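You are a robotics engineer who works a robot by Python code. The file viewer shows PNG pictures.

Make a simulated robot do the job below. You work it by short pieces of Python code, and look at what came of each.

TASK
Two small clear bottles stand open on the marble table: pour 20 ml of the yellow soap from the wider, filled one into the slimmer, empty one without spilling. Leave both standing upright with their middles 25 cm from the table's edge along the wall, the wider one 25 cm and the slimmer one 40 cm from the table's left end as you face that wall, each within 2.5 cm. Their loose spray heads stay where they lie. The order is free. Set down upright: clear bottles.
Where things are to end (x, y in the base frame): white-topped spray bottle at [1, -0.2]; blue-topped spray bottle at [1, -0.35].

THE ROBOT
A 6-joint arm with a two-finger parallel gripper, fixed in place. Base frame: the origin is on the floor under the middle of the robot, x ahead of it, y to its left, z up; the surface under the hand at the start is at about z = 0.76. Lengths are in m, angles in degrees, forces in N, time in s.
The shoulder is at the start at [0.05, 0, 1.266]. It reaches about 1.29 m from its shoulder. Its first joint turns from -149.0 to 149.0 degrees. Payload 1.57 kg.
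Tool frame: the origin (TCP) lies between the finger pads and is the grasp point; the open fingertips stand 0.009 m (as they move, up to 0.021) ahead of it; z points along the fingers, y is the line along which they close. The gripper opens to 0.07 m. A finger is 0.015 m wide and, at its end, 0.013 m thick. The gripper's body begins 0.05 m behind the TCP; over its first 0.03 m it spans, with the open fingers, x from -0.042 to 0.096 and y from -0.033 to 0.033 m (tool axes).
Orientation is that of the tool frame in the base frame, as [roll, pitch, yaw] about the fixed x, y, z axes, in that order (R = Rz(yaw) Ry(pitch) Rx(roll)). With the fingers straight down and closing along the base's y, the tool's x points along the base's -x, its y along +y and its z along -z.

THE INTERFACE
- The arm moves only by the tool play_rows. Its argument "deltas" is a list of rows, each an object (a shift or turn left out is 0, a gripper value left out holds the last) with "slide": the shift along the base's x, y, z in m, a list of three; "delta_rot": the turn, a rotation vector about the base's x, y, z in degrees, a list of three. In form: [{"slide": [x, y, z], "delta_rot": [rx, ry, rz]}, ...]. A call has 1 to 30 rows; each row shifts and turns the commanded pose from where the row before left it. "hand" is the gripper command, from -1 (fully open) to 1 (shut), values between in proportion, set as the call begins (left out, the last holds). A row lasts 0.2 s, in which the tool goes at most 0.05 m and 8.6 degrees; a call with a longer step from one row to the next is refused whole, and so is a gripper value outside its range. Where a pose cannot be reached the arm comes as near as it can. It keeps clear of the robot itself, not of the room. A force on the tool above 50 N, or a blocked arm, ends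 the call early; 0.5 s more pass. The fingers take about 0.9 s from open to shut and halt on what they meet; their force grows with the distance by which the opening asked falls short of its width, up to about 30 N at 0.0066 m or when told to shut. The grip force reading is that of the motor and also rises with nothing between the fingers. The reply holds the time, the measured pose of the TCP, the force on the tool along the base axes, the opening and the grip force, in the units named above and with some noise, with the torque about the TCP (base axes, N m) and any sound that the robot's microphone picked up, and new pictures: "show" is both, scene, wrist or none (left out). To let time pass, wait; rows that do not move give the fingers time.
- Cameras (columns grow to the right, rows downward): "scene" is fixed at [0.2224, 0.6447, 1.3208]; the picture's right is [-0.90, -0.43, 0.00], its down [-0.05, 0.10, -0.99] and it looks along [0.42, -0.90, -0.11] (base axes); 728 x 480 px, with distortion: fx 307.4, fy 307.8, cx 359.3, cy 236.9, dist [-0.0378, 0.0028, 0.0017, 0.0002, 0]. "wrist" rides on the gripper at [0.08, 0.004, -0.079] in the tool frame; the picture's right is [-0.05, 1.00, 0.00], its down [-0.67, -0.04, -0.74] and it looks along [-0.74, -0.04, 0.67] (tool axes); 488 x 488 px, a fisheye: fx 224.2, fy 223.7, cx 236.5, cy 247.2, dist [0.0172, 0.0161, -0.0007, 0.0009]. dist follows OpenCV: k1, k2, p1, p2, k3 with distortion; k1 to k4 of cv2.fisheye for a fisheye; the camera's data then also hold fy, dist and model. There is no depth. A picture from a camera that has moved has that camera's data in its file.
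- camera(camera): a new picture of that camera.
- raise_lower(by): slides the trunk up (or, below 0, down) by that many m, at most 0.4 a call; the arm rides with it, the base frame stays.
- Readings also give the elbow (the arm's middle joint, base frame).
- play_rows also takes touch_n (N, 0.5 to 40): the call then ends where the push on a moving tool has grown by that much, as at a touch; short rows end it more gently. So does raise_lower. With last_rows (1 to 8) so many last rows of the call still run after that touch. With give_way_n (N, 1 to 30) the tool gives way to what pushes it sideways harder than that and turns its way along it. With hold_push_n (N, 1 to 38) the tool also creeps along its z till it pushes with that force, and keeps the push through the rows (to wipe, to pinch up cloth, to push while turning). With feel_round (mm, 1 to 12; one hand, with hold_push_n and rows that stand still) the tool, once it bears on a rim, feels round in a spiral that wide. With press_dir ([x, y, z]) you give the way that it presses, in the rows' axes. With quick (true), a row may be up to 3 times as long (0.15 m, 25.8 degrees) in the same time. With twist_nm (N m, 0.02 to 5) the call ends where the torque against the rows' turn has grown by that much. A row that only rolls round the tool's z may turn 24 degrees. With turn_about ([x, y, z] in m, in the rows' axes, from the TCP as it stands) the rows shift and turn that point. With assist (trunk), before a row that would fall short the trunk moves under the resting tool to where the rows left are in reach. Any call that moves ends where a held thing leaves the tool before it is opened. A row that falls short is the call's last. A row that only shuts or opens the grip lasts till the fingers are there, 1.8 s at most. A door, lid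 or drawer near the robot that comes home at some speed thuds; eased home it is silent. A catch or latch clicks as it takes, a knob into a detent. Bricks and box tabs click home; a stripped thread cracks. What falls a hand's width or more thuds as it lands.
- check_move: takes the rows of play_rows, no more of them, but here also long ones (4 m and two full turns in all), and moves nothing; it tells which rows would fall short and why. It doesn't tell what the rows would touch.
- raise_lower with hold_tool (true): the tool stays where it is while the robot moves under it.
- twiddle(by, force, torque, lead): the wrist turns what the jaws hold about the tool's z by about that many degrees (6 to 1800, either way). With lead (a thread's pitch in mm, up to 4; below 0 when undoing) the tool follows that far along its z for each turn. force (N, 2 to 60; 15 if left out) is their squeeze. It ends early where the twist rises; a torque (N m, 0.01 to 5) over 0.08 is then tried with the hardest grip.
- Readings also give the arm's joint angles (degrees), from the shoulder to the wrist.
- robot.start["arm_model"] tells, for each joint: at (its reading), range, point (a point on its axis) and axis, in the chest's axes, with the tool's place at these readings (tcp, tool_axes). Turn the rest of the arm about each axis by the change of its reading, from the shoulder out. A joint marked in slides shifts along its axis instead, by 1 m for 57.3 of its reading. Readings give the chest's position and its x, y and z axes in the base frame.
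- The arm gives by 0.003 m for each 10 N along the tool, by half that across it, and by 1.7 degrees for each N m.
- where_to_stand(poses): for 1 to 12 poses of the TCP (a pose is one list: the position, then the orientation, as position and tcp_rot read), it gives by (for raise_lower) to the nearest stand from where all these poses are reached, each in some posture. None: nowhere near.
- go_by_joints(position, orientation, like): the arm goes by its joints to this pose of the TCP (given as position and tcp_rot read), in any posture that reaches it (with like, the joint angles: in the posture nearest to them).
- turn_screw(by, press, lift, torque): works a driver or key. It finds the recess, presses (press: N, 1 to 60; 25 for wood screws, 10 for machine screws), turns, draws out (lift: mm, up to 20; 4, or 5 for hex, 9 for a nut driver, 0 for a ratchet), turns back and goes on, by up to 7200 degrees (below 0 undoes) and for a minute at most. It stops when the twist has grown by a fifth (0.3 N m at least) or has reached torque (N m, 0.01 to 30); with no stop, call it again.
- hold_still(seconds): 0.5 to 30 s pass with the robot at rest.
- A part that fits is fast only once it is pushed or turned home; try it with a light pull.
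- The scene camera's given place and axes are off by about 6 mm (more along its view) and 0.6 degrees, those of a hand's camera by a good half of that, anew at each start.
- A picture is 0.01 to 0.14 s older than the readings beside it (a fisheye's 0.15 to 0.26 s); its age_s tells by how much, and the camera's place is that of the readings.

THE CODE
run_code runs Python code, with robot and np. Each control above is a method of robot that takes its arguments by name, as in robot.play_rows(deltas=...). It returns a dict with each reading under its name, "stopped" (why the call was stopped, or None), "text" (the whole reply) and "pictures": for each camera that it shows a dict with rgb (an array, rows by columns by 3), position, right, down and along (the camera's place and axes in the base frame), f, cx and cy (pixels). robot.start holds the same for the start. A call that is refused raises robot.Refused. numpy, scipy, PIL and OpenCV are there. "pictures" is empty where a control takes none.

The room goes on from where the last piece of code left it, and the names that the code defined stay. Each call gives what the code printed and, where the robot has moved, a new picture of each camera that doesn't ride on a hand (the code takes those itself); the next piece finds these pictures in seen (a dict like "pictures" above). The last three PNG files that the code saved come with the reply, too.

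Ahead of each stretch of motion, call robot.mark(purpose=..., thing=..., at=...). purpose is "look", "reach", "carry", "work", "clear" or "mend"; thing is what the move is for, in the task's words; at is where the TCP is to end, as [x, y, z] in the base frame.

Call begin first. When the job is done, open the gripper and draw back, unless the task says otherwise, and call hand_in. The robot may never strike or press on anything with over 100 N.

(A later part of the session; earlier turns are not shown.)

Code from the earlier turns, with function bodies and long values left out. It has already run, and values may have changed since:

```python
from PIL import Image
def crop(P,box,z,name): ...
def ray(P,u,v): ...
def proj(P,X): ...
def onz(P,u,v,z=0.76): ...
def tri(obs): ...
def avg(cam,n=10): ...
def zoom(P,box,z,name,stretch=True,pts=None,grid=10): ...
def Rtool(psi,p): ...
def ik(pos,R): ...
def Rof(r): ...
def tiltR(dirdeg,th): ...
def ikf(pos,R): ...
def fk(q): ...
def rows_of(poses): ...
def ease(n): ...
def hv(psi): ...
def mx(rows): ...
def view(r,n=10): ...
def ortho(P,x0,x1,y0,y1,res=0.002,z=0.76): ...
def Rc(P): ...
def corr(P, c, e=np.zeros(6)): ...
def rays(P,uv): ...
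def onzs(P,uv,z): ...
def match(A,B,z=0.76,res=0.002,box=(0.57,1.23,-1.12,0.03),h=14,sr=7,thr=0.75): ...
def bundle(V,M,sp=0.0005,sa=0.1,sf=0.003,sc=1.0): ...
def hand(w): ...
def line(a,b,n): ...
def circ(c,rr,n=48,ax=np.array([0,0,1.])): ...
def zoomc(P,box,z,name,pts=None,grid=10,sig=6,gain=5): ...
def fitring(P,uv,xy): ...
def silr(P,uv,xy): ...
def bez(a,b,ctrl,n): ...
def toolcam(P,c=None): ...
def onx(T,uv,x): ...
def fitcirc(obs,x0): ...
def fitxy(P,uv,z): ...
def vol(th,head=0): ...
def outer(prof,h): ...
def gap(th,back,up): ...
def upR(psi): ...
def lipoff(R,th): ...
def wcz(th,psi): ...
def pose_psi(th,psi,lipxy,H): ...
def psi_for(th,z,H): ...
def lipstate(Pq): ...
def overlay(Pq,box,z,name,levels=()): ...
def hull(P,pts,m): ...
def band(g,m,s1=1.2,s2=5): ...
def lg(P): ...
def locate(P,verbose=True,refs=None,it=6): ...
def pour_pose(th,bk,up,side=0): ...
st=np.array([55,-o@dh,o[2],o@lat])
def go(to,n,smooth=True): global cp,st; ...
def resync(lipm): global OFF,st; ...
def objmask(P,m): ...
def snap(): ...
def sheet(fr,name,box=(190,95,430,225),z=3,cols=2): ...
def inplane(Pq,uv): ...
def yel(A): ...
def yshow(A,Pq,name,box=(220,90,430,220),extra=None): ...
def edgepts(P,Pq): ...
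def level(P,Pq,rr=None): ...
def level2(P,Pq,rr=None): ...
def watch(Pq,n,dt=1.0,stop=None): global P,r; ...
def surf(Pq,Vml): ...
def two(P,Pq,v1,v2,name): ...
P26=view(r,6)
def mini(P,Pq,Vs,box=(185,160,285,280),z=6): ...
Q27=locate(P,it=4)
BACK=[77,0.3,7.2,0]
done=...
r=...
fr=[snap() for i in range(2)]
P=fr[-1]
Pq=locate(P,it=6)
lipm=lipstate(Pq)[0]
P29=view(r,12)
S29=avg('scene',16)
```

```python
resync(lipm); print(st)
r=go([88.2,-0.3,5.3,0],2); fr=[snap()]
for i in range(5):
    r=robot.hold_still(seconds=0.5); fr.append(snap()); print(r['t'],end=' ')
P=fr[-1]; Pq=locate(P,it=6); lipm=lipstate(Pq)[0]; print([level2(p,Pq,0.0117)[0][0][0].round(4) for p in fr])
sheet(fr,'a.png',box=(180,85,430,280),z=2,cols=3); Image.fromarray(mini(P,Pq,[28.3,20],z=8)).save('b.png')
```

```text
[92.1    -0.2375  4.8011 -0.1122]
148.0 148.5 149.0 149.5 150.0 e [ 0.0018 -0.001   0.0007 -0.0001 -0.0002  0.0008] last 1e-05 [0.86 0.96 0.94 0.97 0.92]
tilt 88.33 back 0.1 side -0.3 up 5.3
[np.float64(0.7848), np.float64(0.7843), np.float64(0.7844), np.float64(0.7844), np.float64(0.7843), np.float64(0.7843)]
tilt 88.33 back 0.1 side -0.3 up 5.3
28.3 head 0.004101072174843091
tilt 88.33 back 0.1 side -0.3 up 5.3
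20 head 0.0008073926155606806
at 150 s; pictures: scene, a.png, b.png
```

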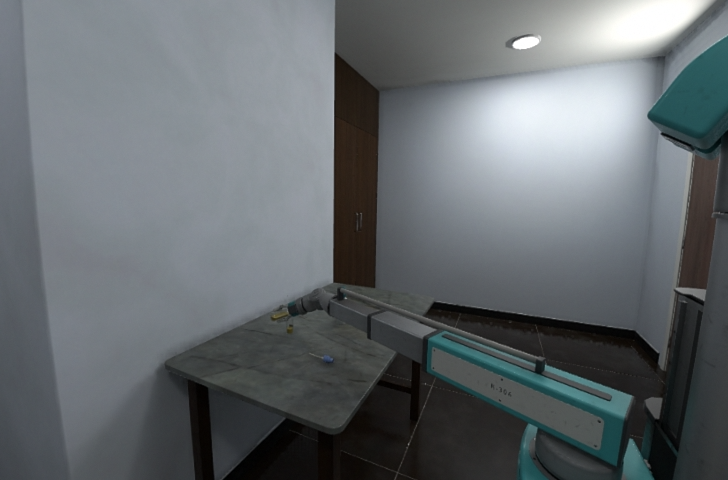

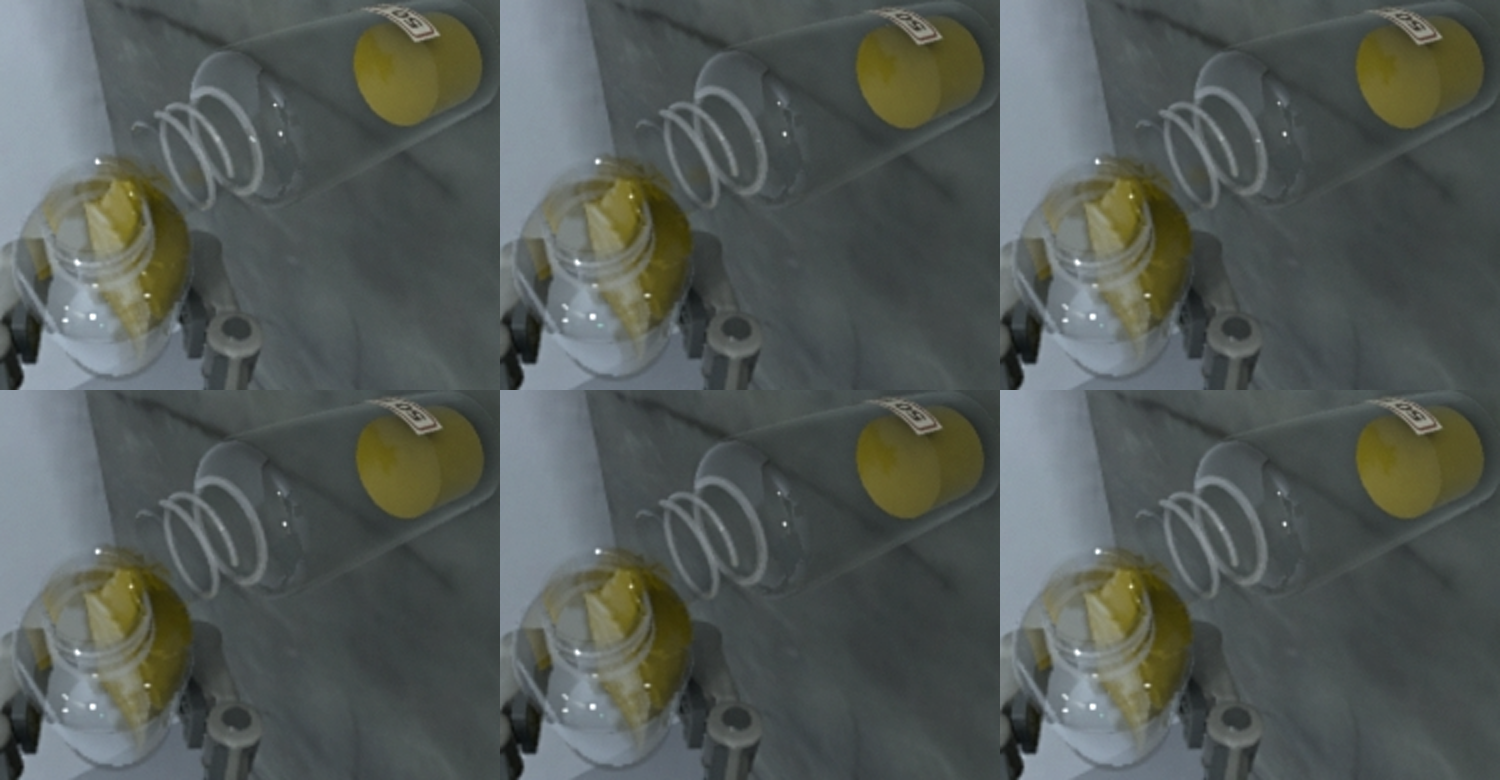

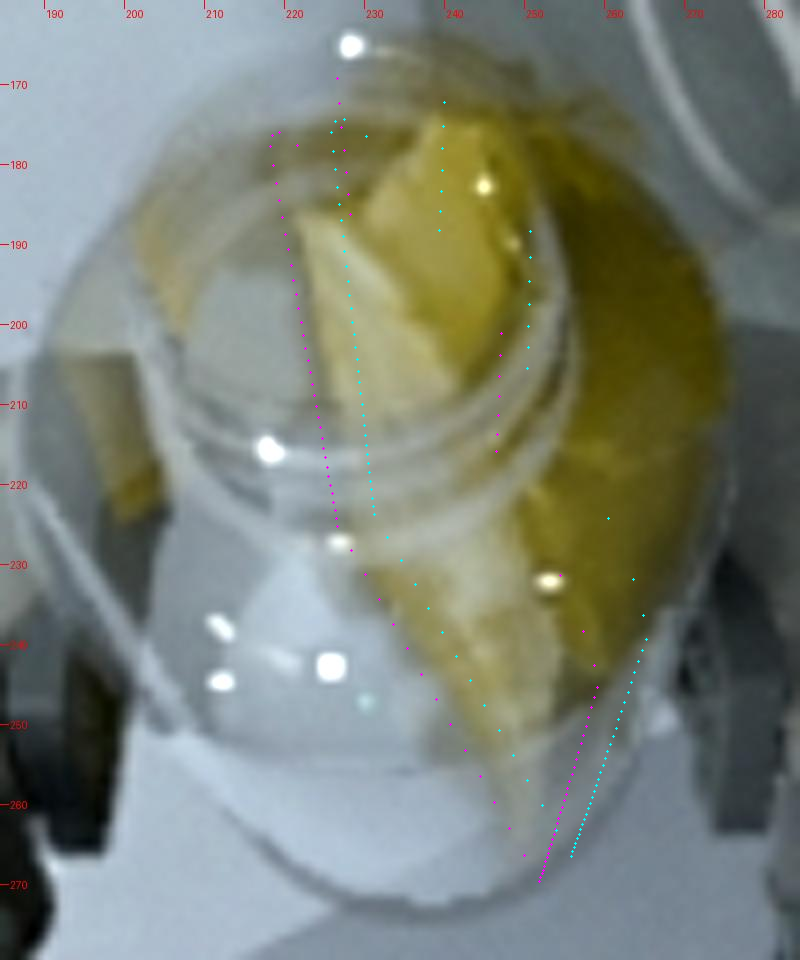

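```python
resync(lipm); to=np.array([70.7,1.5,8.7,0]); print([round(gap(v[0],v[1]/1e3,v[2]/1e3)*1e3,1) for v in [st+(to-st)*s for s in np.linspace(0,1,5)]])
robot.mark(purpose='mend',thing='pour soap into the slimmer bottle',at=pour_pose(*to)[0].tolist())
r=go(to,7); fr=[snap()]; print(r['t'])
for i in range(5):
    r=robot.hold_still(seconds=0.5); fr.append(snap()); print(r['t'],end=' ')
P30=view(r,6); Q30=locate(P30,it=6); lipm=lipstate(Q30)[0]; print([level2(p,Q30,0.0117)[0][0][0].round(4) for p in fr])
sheet(fr,'a.png',box=(180,85,430,280),z=2,cols=3); Image.fromarray(mini(P30,Q30,[28.3,24],z=8)).save('b.png')
```

```text
[np.float64(2.8), np.float64(3.1), np.float64(3.3), np.float64(3.4), np.float64(3.2)]
152.2
152.8 153.5 154.1 154.7 155.4 e [-0.0002 -0.0002  0.0007 -0.0015  0.0001  0.0016] last 0.0 [0.85 0.99 0.98 0.99 0.81]
tilt 70.75 back 1.7 side 0.1 up 8.5
[np.float64(0.7849), np.float64(0.7843), np.float64(0.7843), np.float64(0.7843), np.float64(0.7843), np.float64(0.7843)]
tilt 70.75 back 1.7 side 0.1 up 8.5
28.3 head -0.011018687807901096
tilt 70.75 back 1.7 side 0.1 up 8.5
24 head -0.0129381995934322
at 156 s; pictures: scene, a.png, b.png
```

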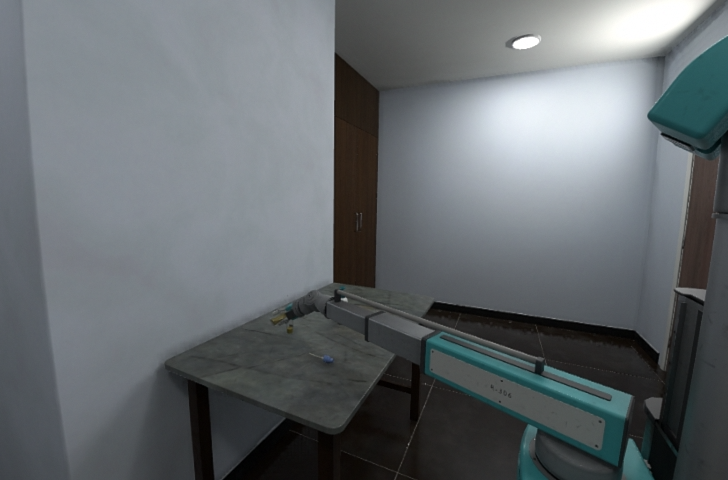

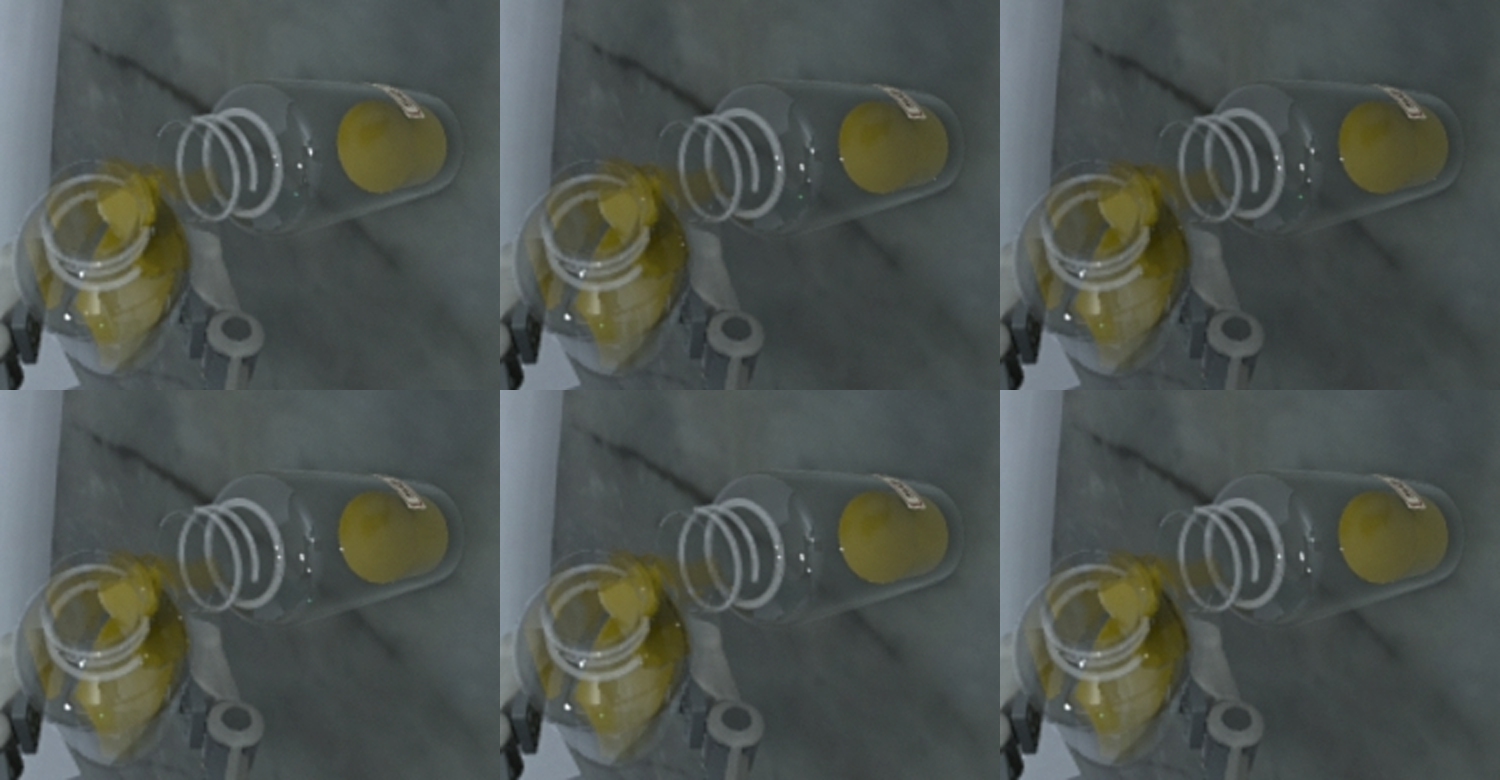

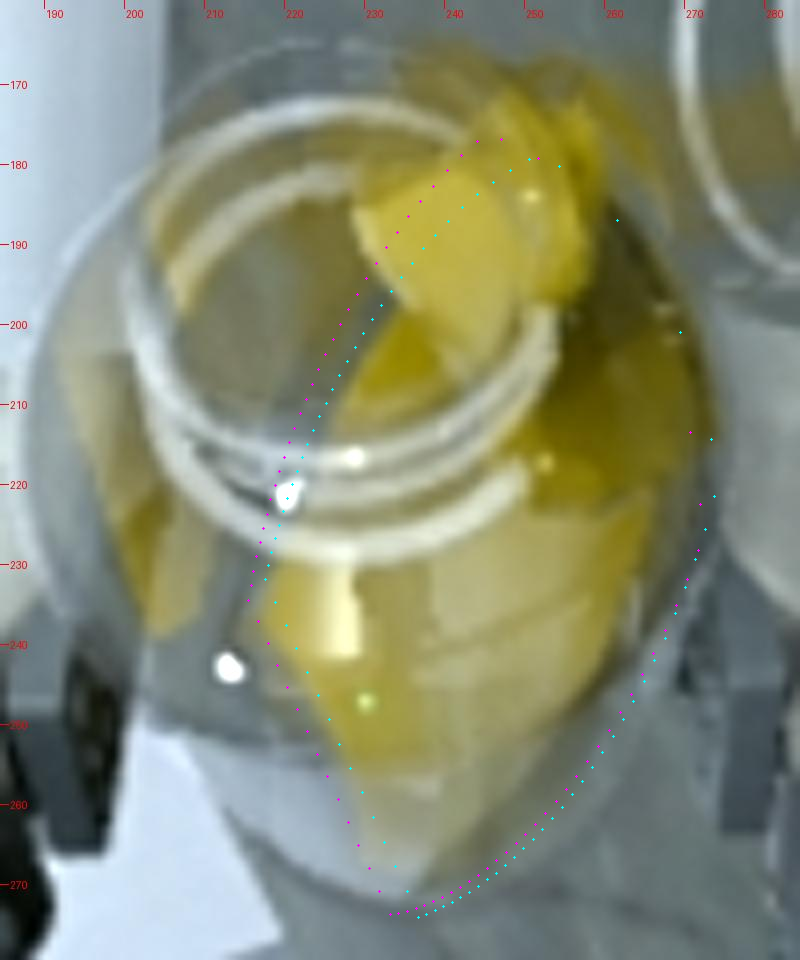

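```python
P31=view(r,6); S31=avg('scene',8)
zoom(P31,(180,135,330,280),7,'a.png'); zoom(S31,(262,300,310,345),20,'b.png',grid=5); zoom(fr[1],(180,135,330,280),7,'c.png')
```

```text
at 160 s; pictures: a.png, b.png, c.png
```

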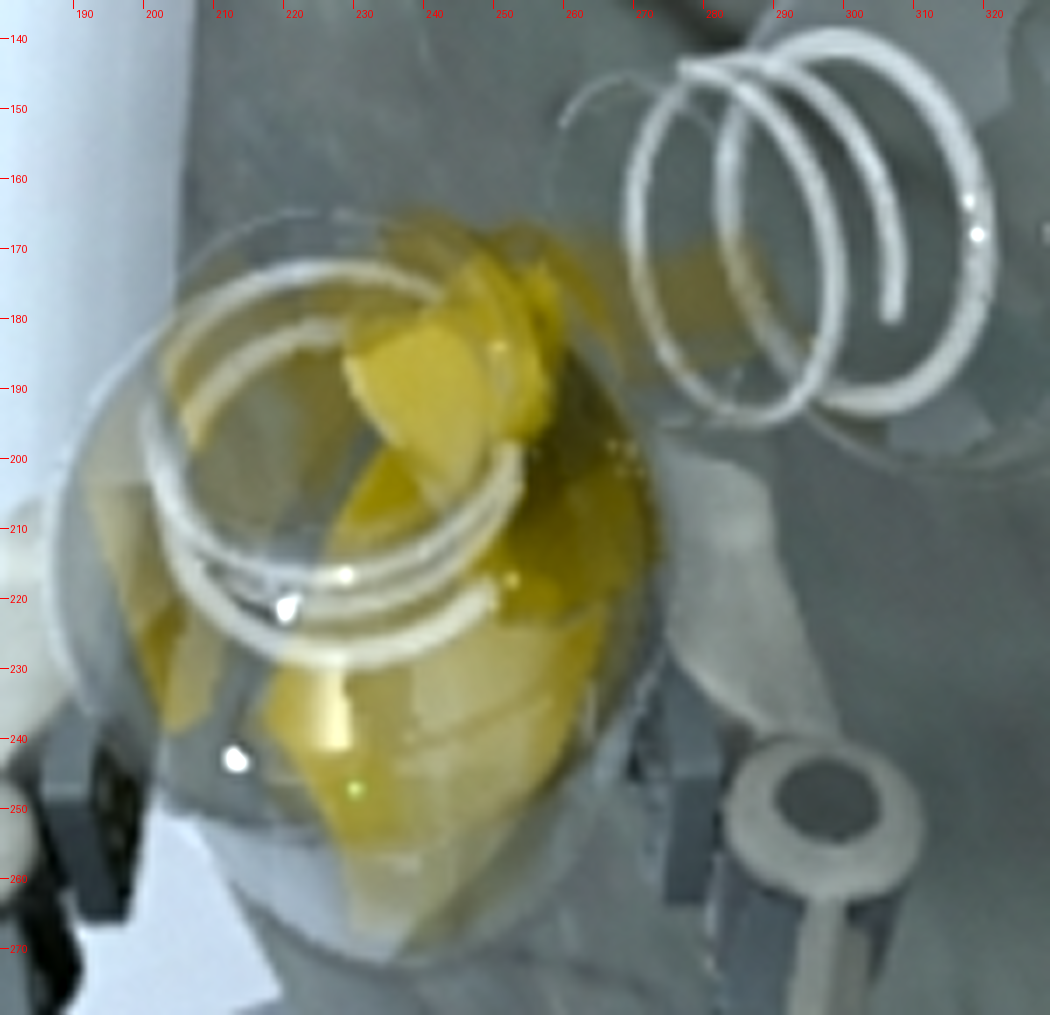

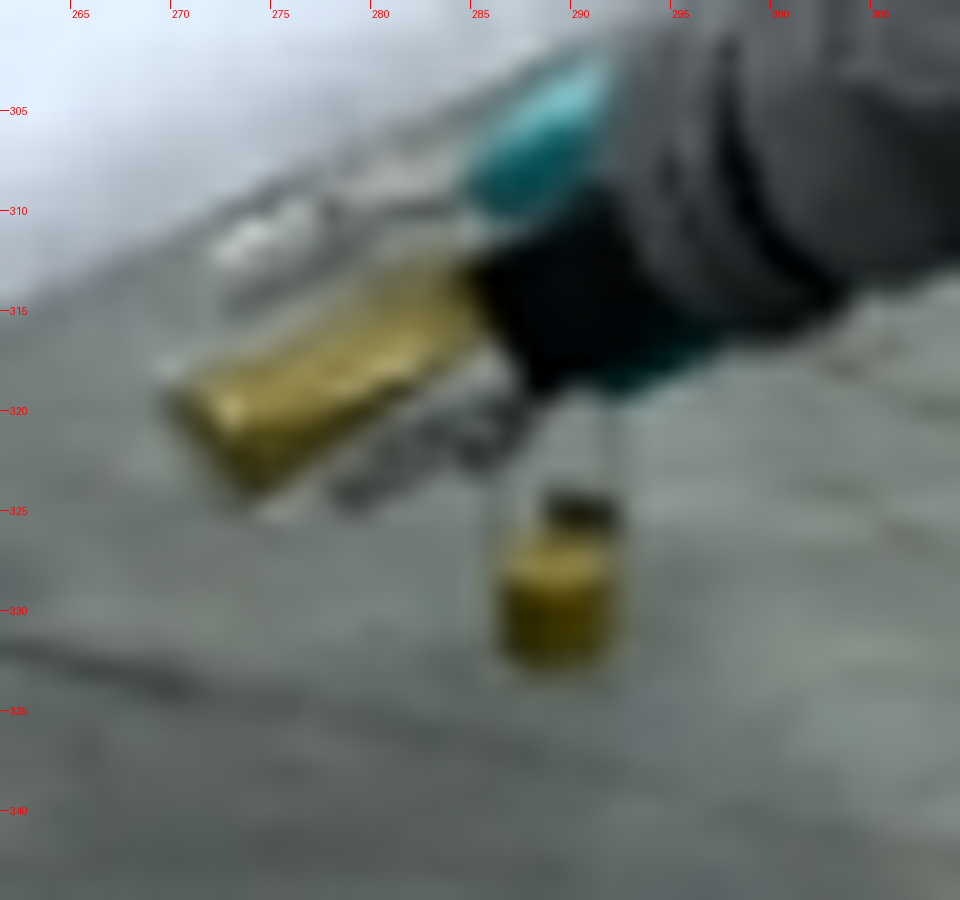

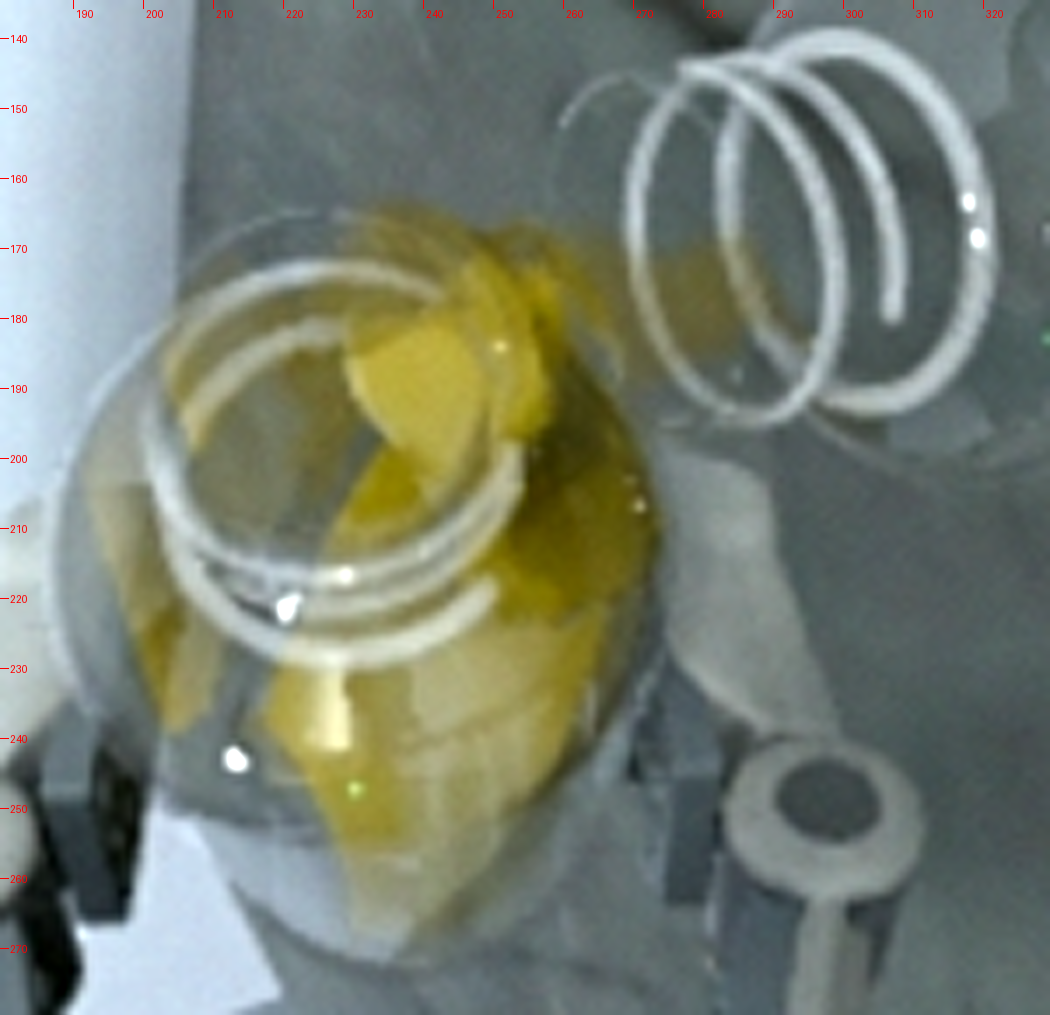

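```python
resync(lipm); to=[88.6,-0.2,5.3,0]
robot.mark(purpose='work',thing='pour soap into the slimmer bottle',at=pour_pose(*to)[0].tolist())
r=go(to,9); fr=[snap()]; print(r['t'])
for i in range(5):
    r=robot.hold_still(seconds=0.5); fr.append(snap()); print(r['t'],end=' ')
P=fr[-1]; Pq=locate(P,it=6); lipm=lipstate(Pq)[0]; print([level2(p,Pq,0.0117)[0][0][0].round(4) for p in fr])
sheet(fr,'a.png',box=(180,85,430,280),z=2,cols=3); Image.fromarray(mini(P,Pq,[28.3,20],box=(185,140,310,280),z=7)).save('b.png')
```

```text
162.6
163.2 163.9 164.5 165.2 165.7 e [ 0.0002 -0.0007  0.0014 -0.0002  0.0012  0.0027] last 0.0 [0.86 0.96 0.94 0.98 0.92]
tilt 88.48 back -0.5 side 0.1 up 5.4
[np.float64(0.7848), np.float64(0.7843), np.float64(0.7843), np.float64(0.7844), np.float64(0.7843), np.float64(0.7843)]
tilt 88.48 back -0.5 side 0.1 up 5.4
28.3 head 0.004218576685875831
tilt 88.48 back -0.5 side 0.1 up 5.4
20 head 0.0009283662097999577
at 166 s; pictures: scene, a.png, b.png
```

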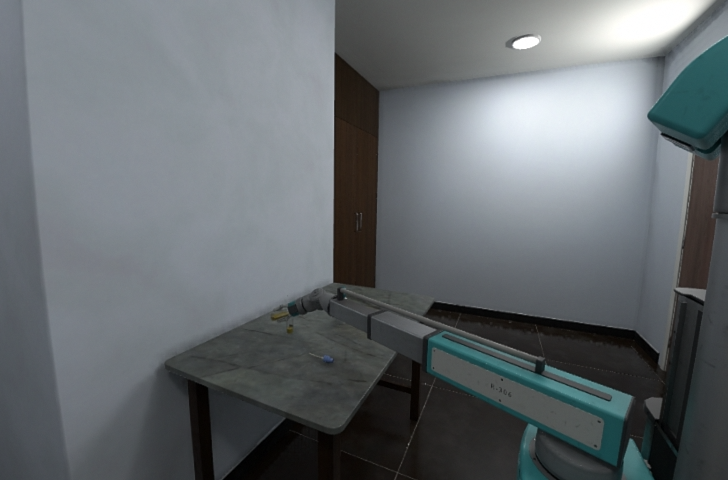

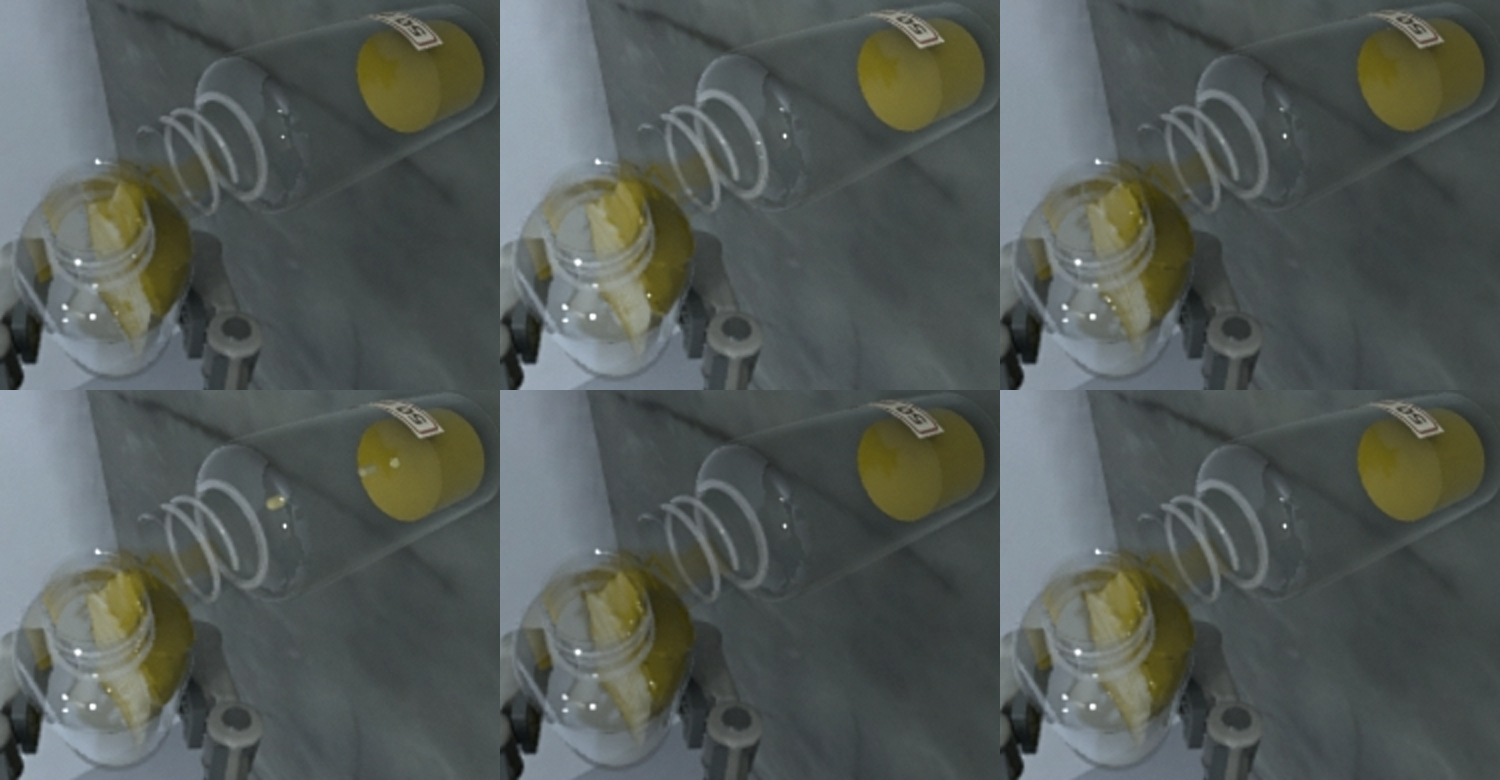

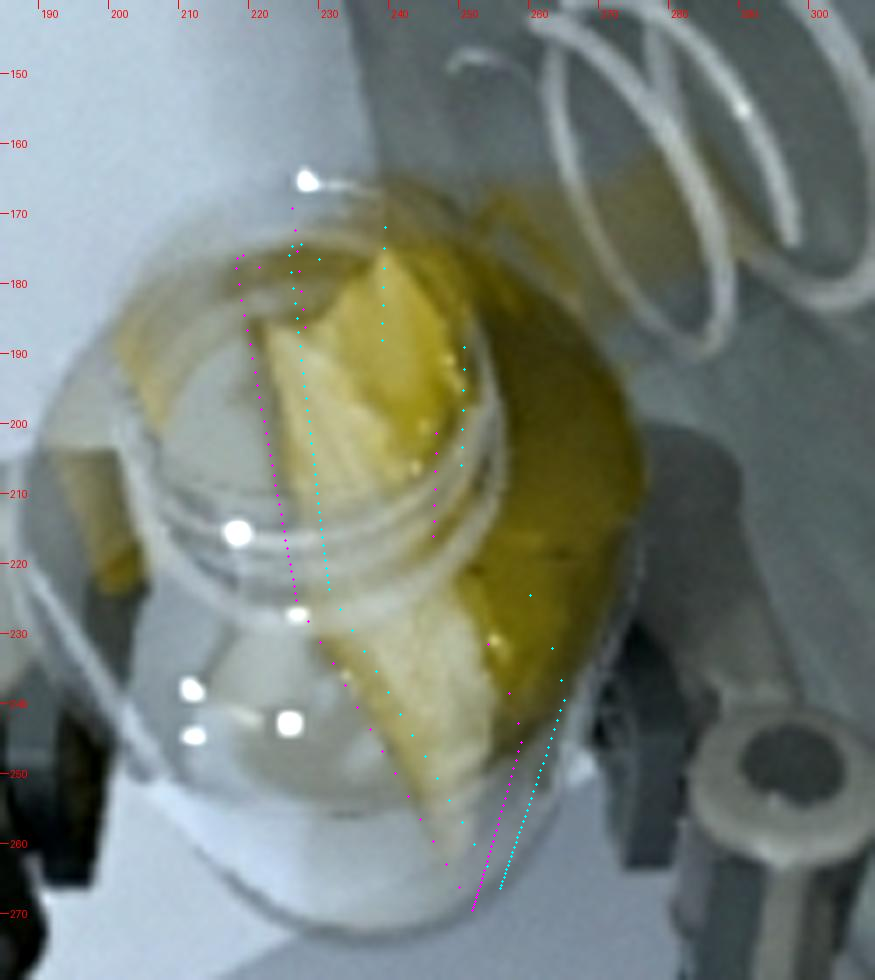

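```python
fr=[]
for i in range(6):
    r=robot.hold_still(seconds=0.7); fr.append(snap()); z=level2(fr[-1],Pq,0.0117)[0][0][0]; print(r['t'],round(z,4),end='; ')
sheet(fr,'a.png',box=(180,85,430,280),z=2,cols=3); P=fr[-1]; Image.fromarray(mini(P,Pq,[28.3,20],box=(185,140,310,280),z=7)).save('b.png')
```

```text
166.4 0.7843; 167.1 0.7843; 167.8 0.7843; 168.5 0.7843; 169.2 0.7843; 169.9 0.7843; tilt 88.48 back -0.5 side 0.1 up 5.4
28.3 head 0.004218576685875831
tilt 88.48 back -0.5 side 0.1 up 5.4
20 head 0.0009283662097999577
at 170 s; pictures: scene, a.png, b.png
```

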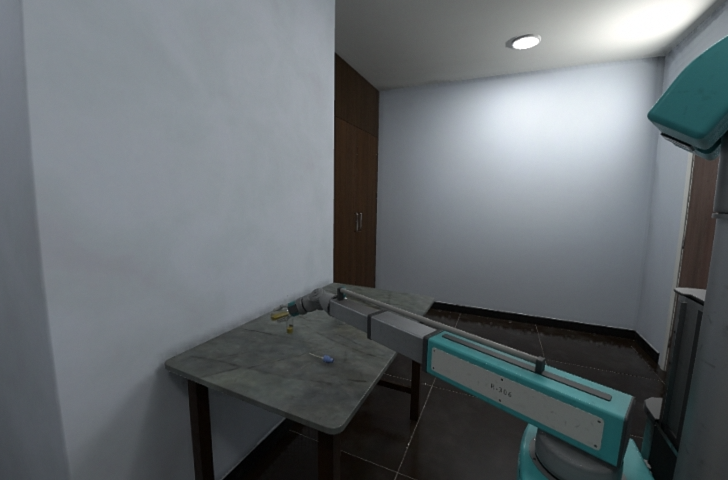

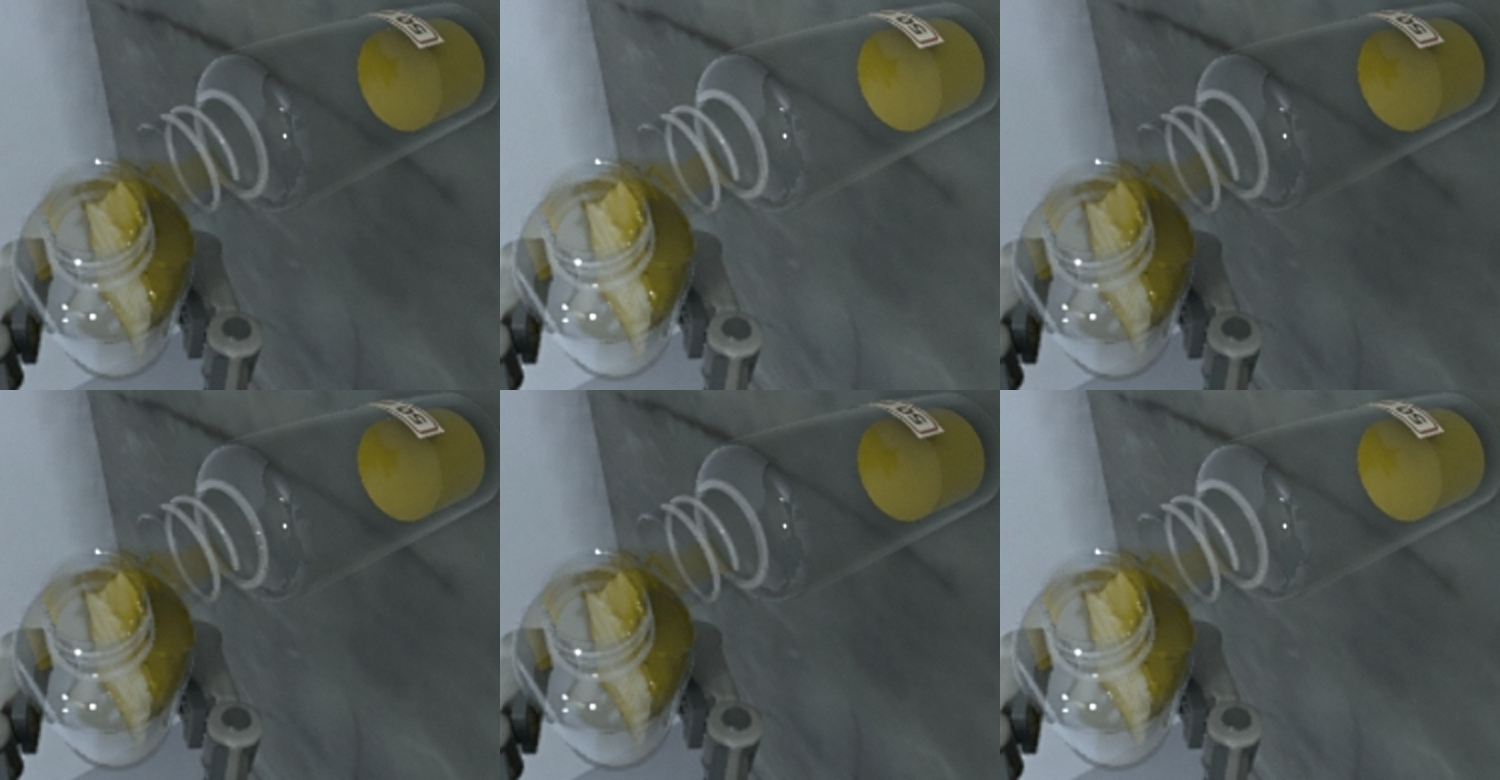

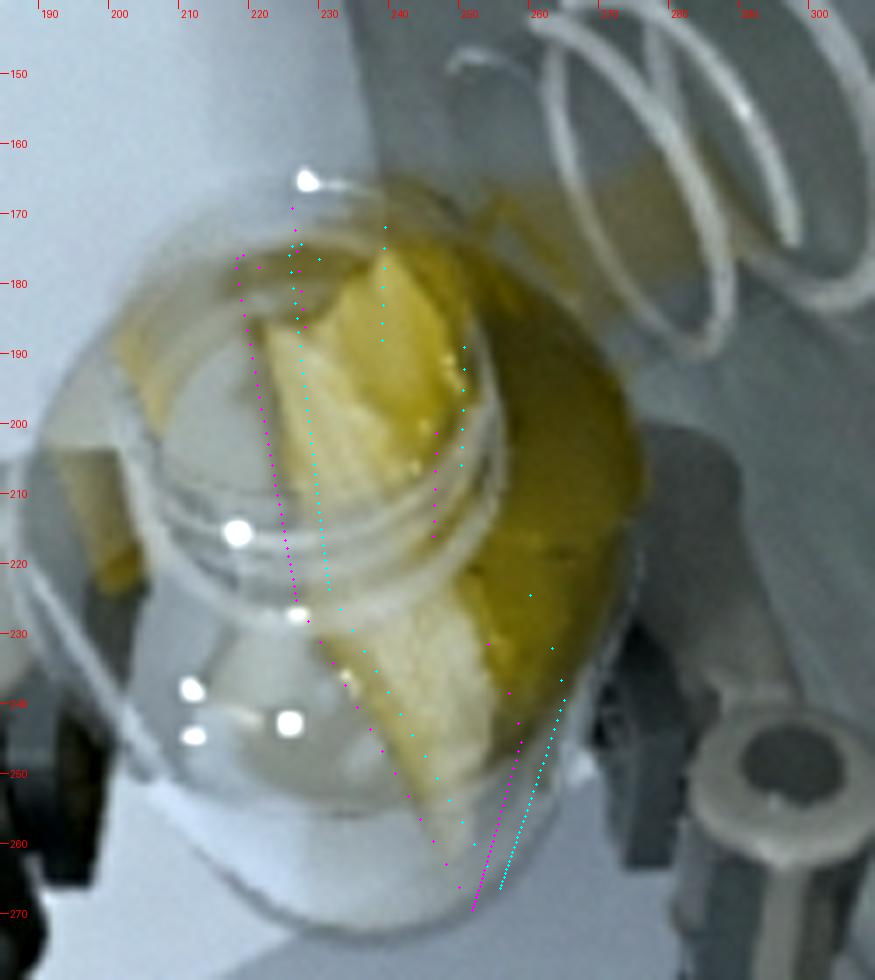

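```python
resync(lipm); print(st)
r=go([88.6,-1.5,1.4,0],4); fr=[snap()]; print(r['t'],r['wrist_force'])
for i in range(5):
    r=robot.hold_still(seconds=0.5); fr.append(snap()); print(r['t'],r['mean force'],end=' ')
P=fr[-1]; Pq=locate(P,it=6); lipm=lipstate(Pq)[0]; print([level2(p,Pq,0.0117)[0][0][0].round(4) for p in fr])
sheet(fr,'a.png',box=(180,85,430,280),z=2,cols=3); overlay(Pq,(185,85,435,280),5,'b.png')
```

```text
[88.6    -0.4834  5.4432  0.0965]
170.9 [-0.3, 0.1, -0.8]
171.6 [-0.2, -0.11, -0.62] 172.2 [-0.33, -0.27, -0.4] 172.8 [0.02, -0.02, 0.03] 173.4 [-0.25, -0.14, -0.65] 174.1 [0.43, -0.05, -0.16] e [-0.0002 -0.0005  0.0005  0.0007  0.0009  0.0019] last 0.0 [0.85 0.96 0.95 0.98 0.92]
tilt 88.47 back -1.6 side -0.6 up 1.9
[np.float64(0.7896), np.float64(0.7912), np.float64(0.7914), np.float64(0.7914), np.float64(0.7917), np.float64(0.7919)]
tilt 88.47 back -1.6 side -0.6 up 1.9
at 174 s; pictures: scene, a.png, b.png
```

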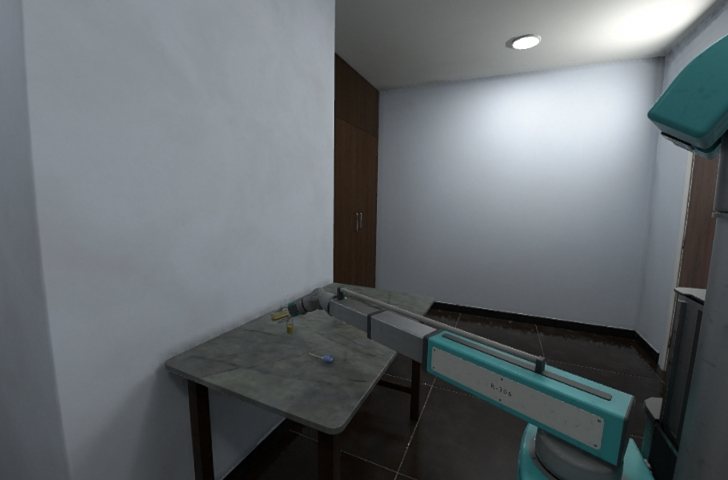

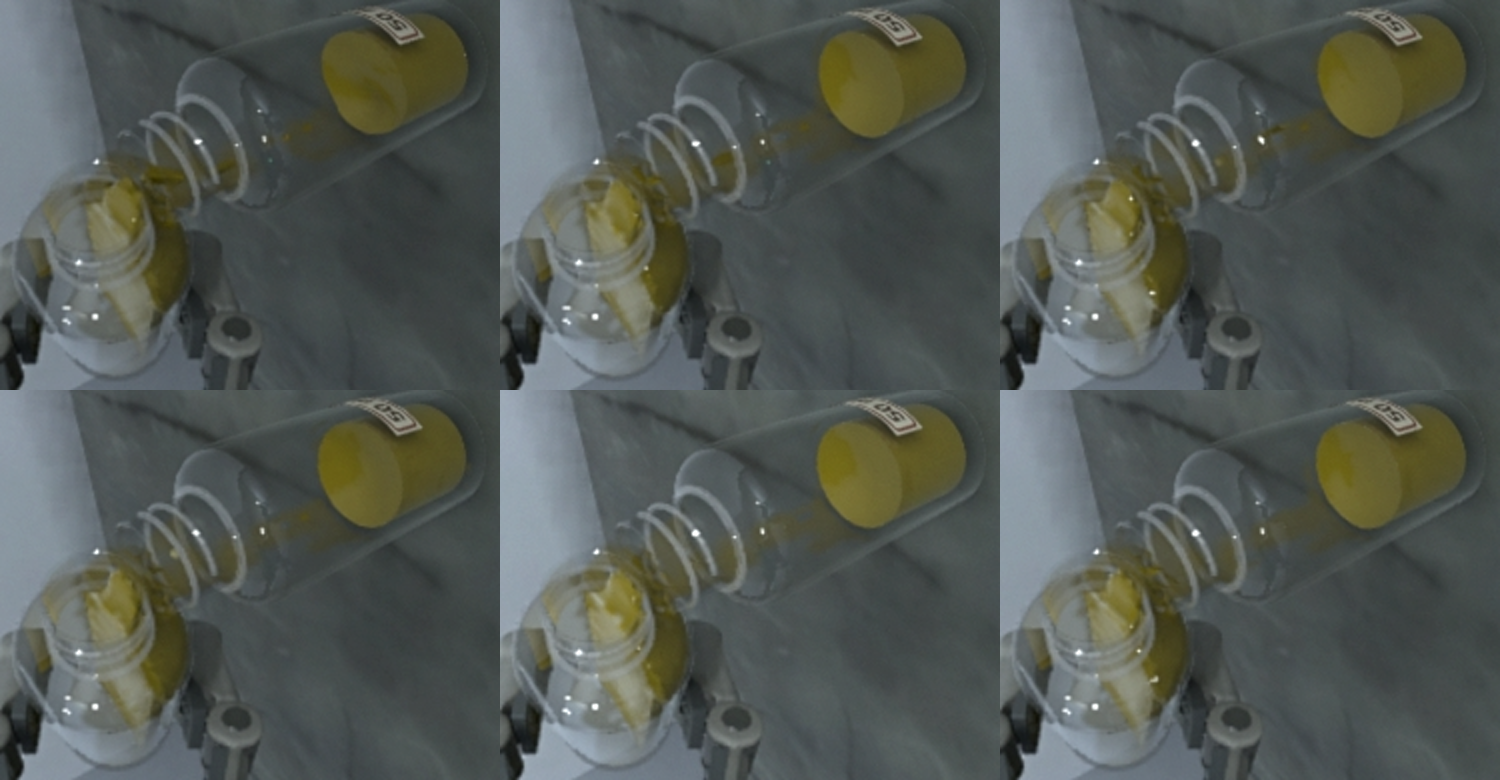

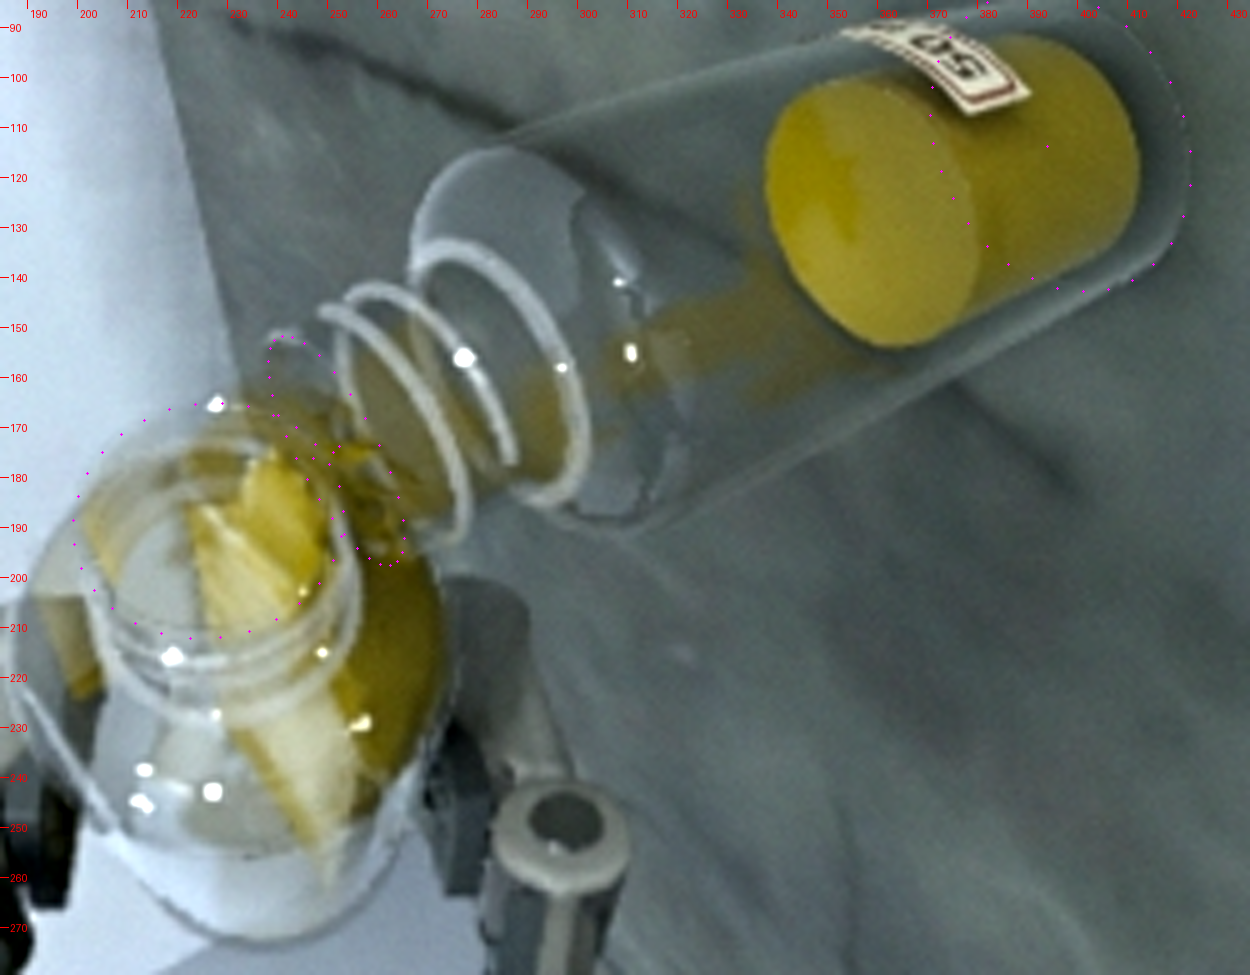

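```python
P32=fr[-1]; Q32=Pq; P33=snap(); print(level2(P33,Pq,0.0117))
Image.fromarray(np.hstack([mini(P32,Pq,[28.3,24]),mini(P33,Pq,[28.3,24])])).save('a.png'); zoom(P33,(185,80,435,280),5,'b.png')
```

```text
([array([0.7929, 0.013 ])], np.float64(-0.011822553896245435), np.float64(0.011526827314259629))
tilt 88.47 back -1.6 side -0.6 up 1.9
28.3 head 0.004211083862553999
tilt 88.47 back -1.6 side -0.6 up 1.9
24 head 0.002537725301102838
tilt 88.47 back -1.6 side -0.6 up 1.9
28.3 head 0.004211083862553999
tilt 88.47 back -1.6 side -0.6 up 1.9
24 head 0.002537725301102838
at 178 s; pictures: a.png, b.png
```

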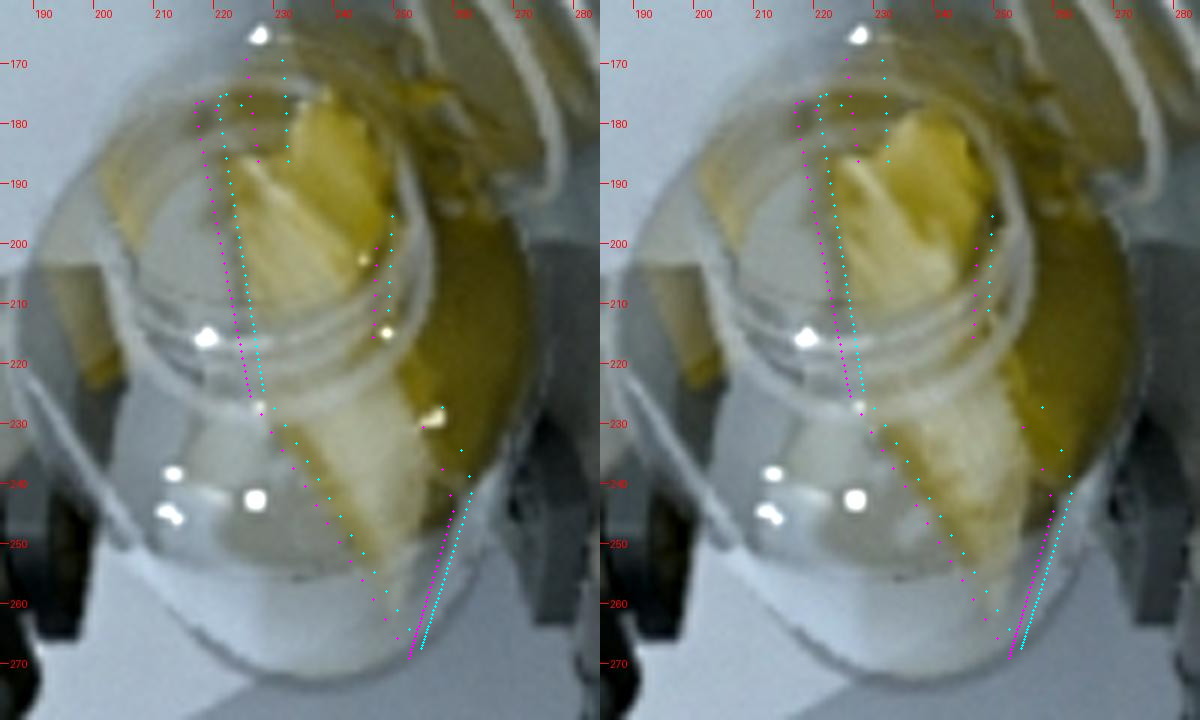

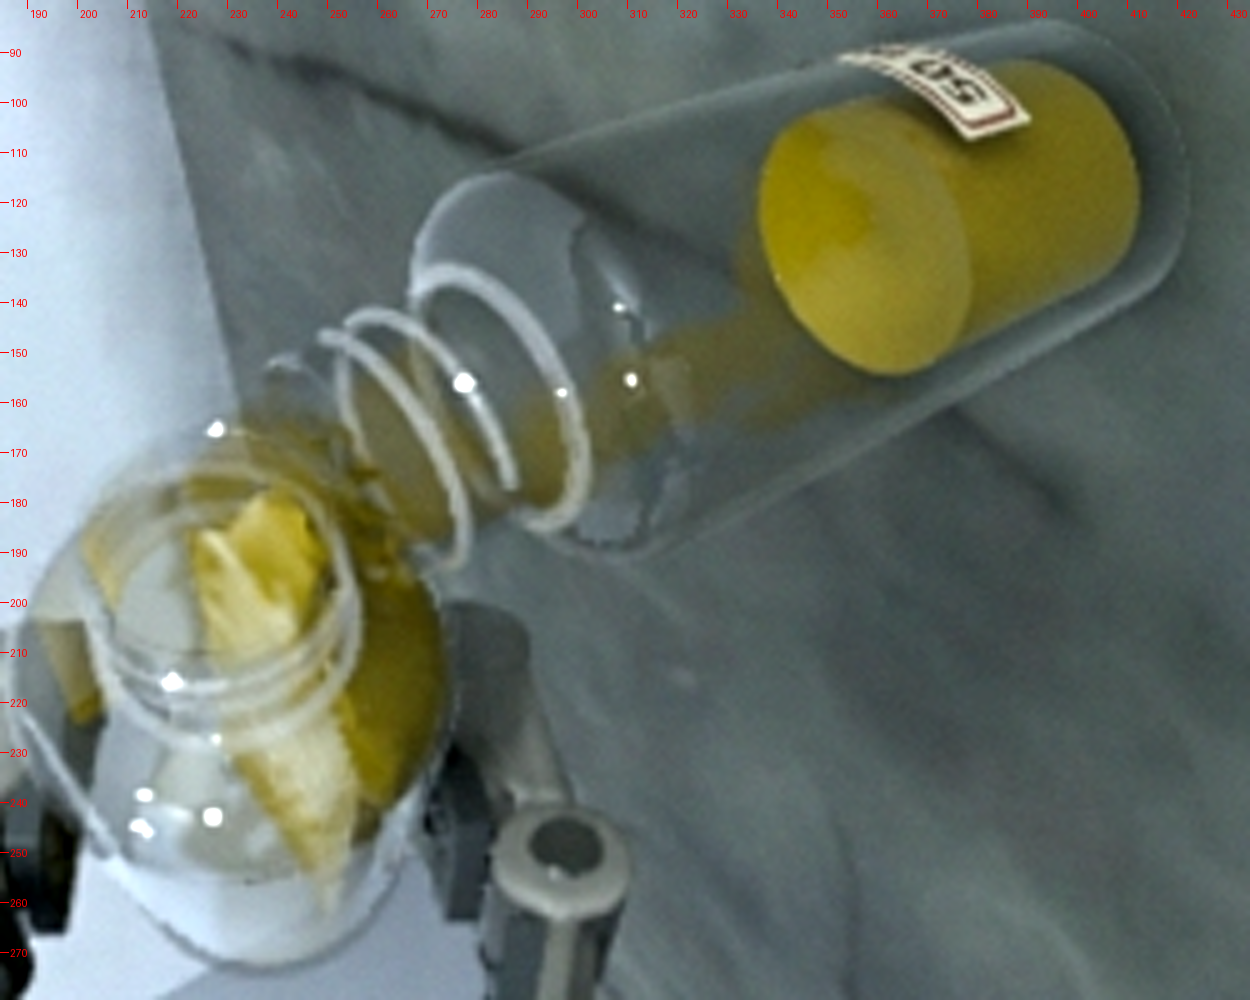

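```python
resync(lipm); to=np.array([70.7,1.0,8.7,0]); print([round(gap(v[0],v[1]/1e3,v[2]/1e3)*1e3,1) for v in [st+(to-st)*s for s in np.linspace(0,1,7)]])
r=go(to,7); fr=[snap()]; print(r['t'])
for i in range(2):
    r=robot.hold_still(seconds=0.8); fr.append(snap())
P34=view(r,3); Q34=locate(P34,it=6); lipm=lipstate(Q34)[0]; print(level2(P34,Q34))
sheet(fr,'a.png',box=(180,85,430,280),z=2,cols=3); Image.fromarray(mini(P34,Q34,[28.3,24],box=(185,135,330,280),z=7)).save('b.png')
```

```text
[np.float64(0.2), np.float64(0.1), np.float64(0.8), np.float64(1.4), np.float64(2.1), np.float64(2.5), np.float64(2.8)]
182.6
e [ 0.0024 -0.      0.0001 -0.0016  0.0011  0.0017] last 1e-05 [0.84 0.99 0.98 0.99 0.81]
tilt 70.70 back 1.7 side 0.4 up 8.2
([array([0.7967, 0.0146])], np.float64(-0.01479615114298512), np.float64(0.014666444271082092))
tilt 70.70 back 1.7 side 0.4 up 8.2
28.3 head -0.011063398847121835
tilt 70.70 back 1.7 side 0.4 up 8.2
24 head -0.012983809469350878
at 185 s; pictures: scene, a.png, b.png
```

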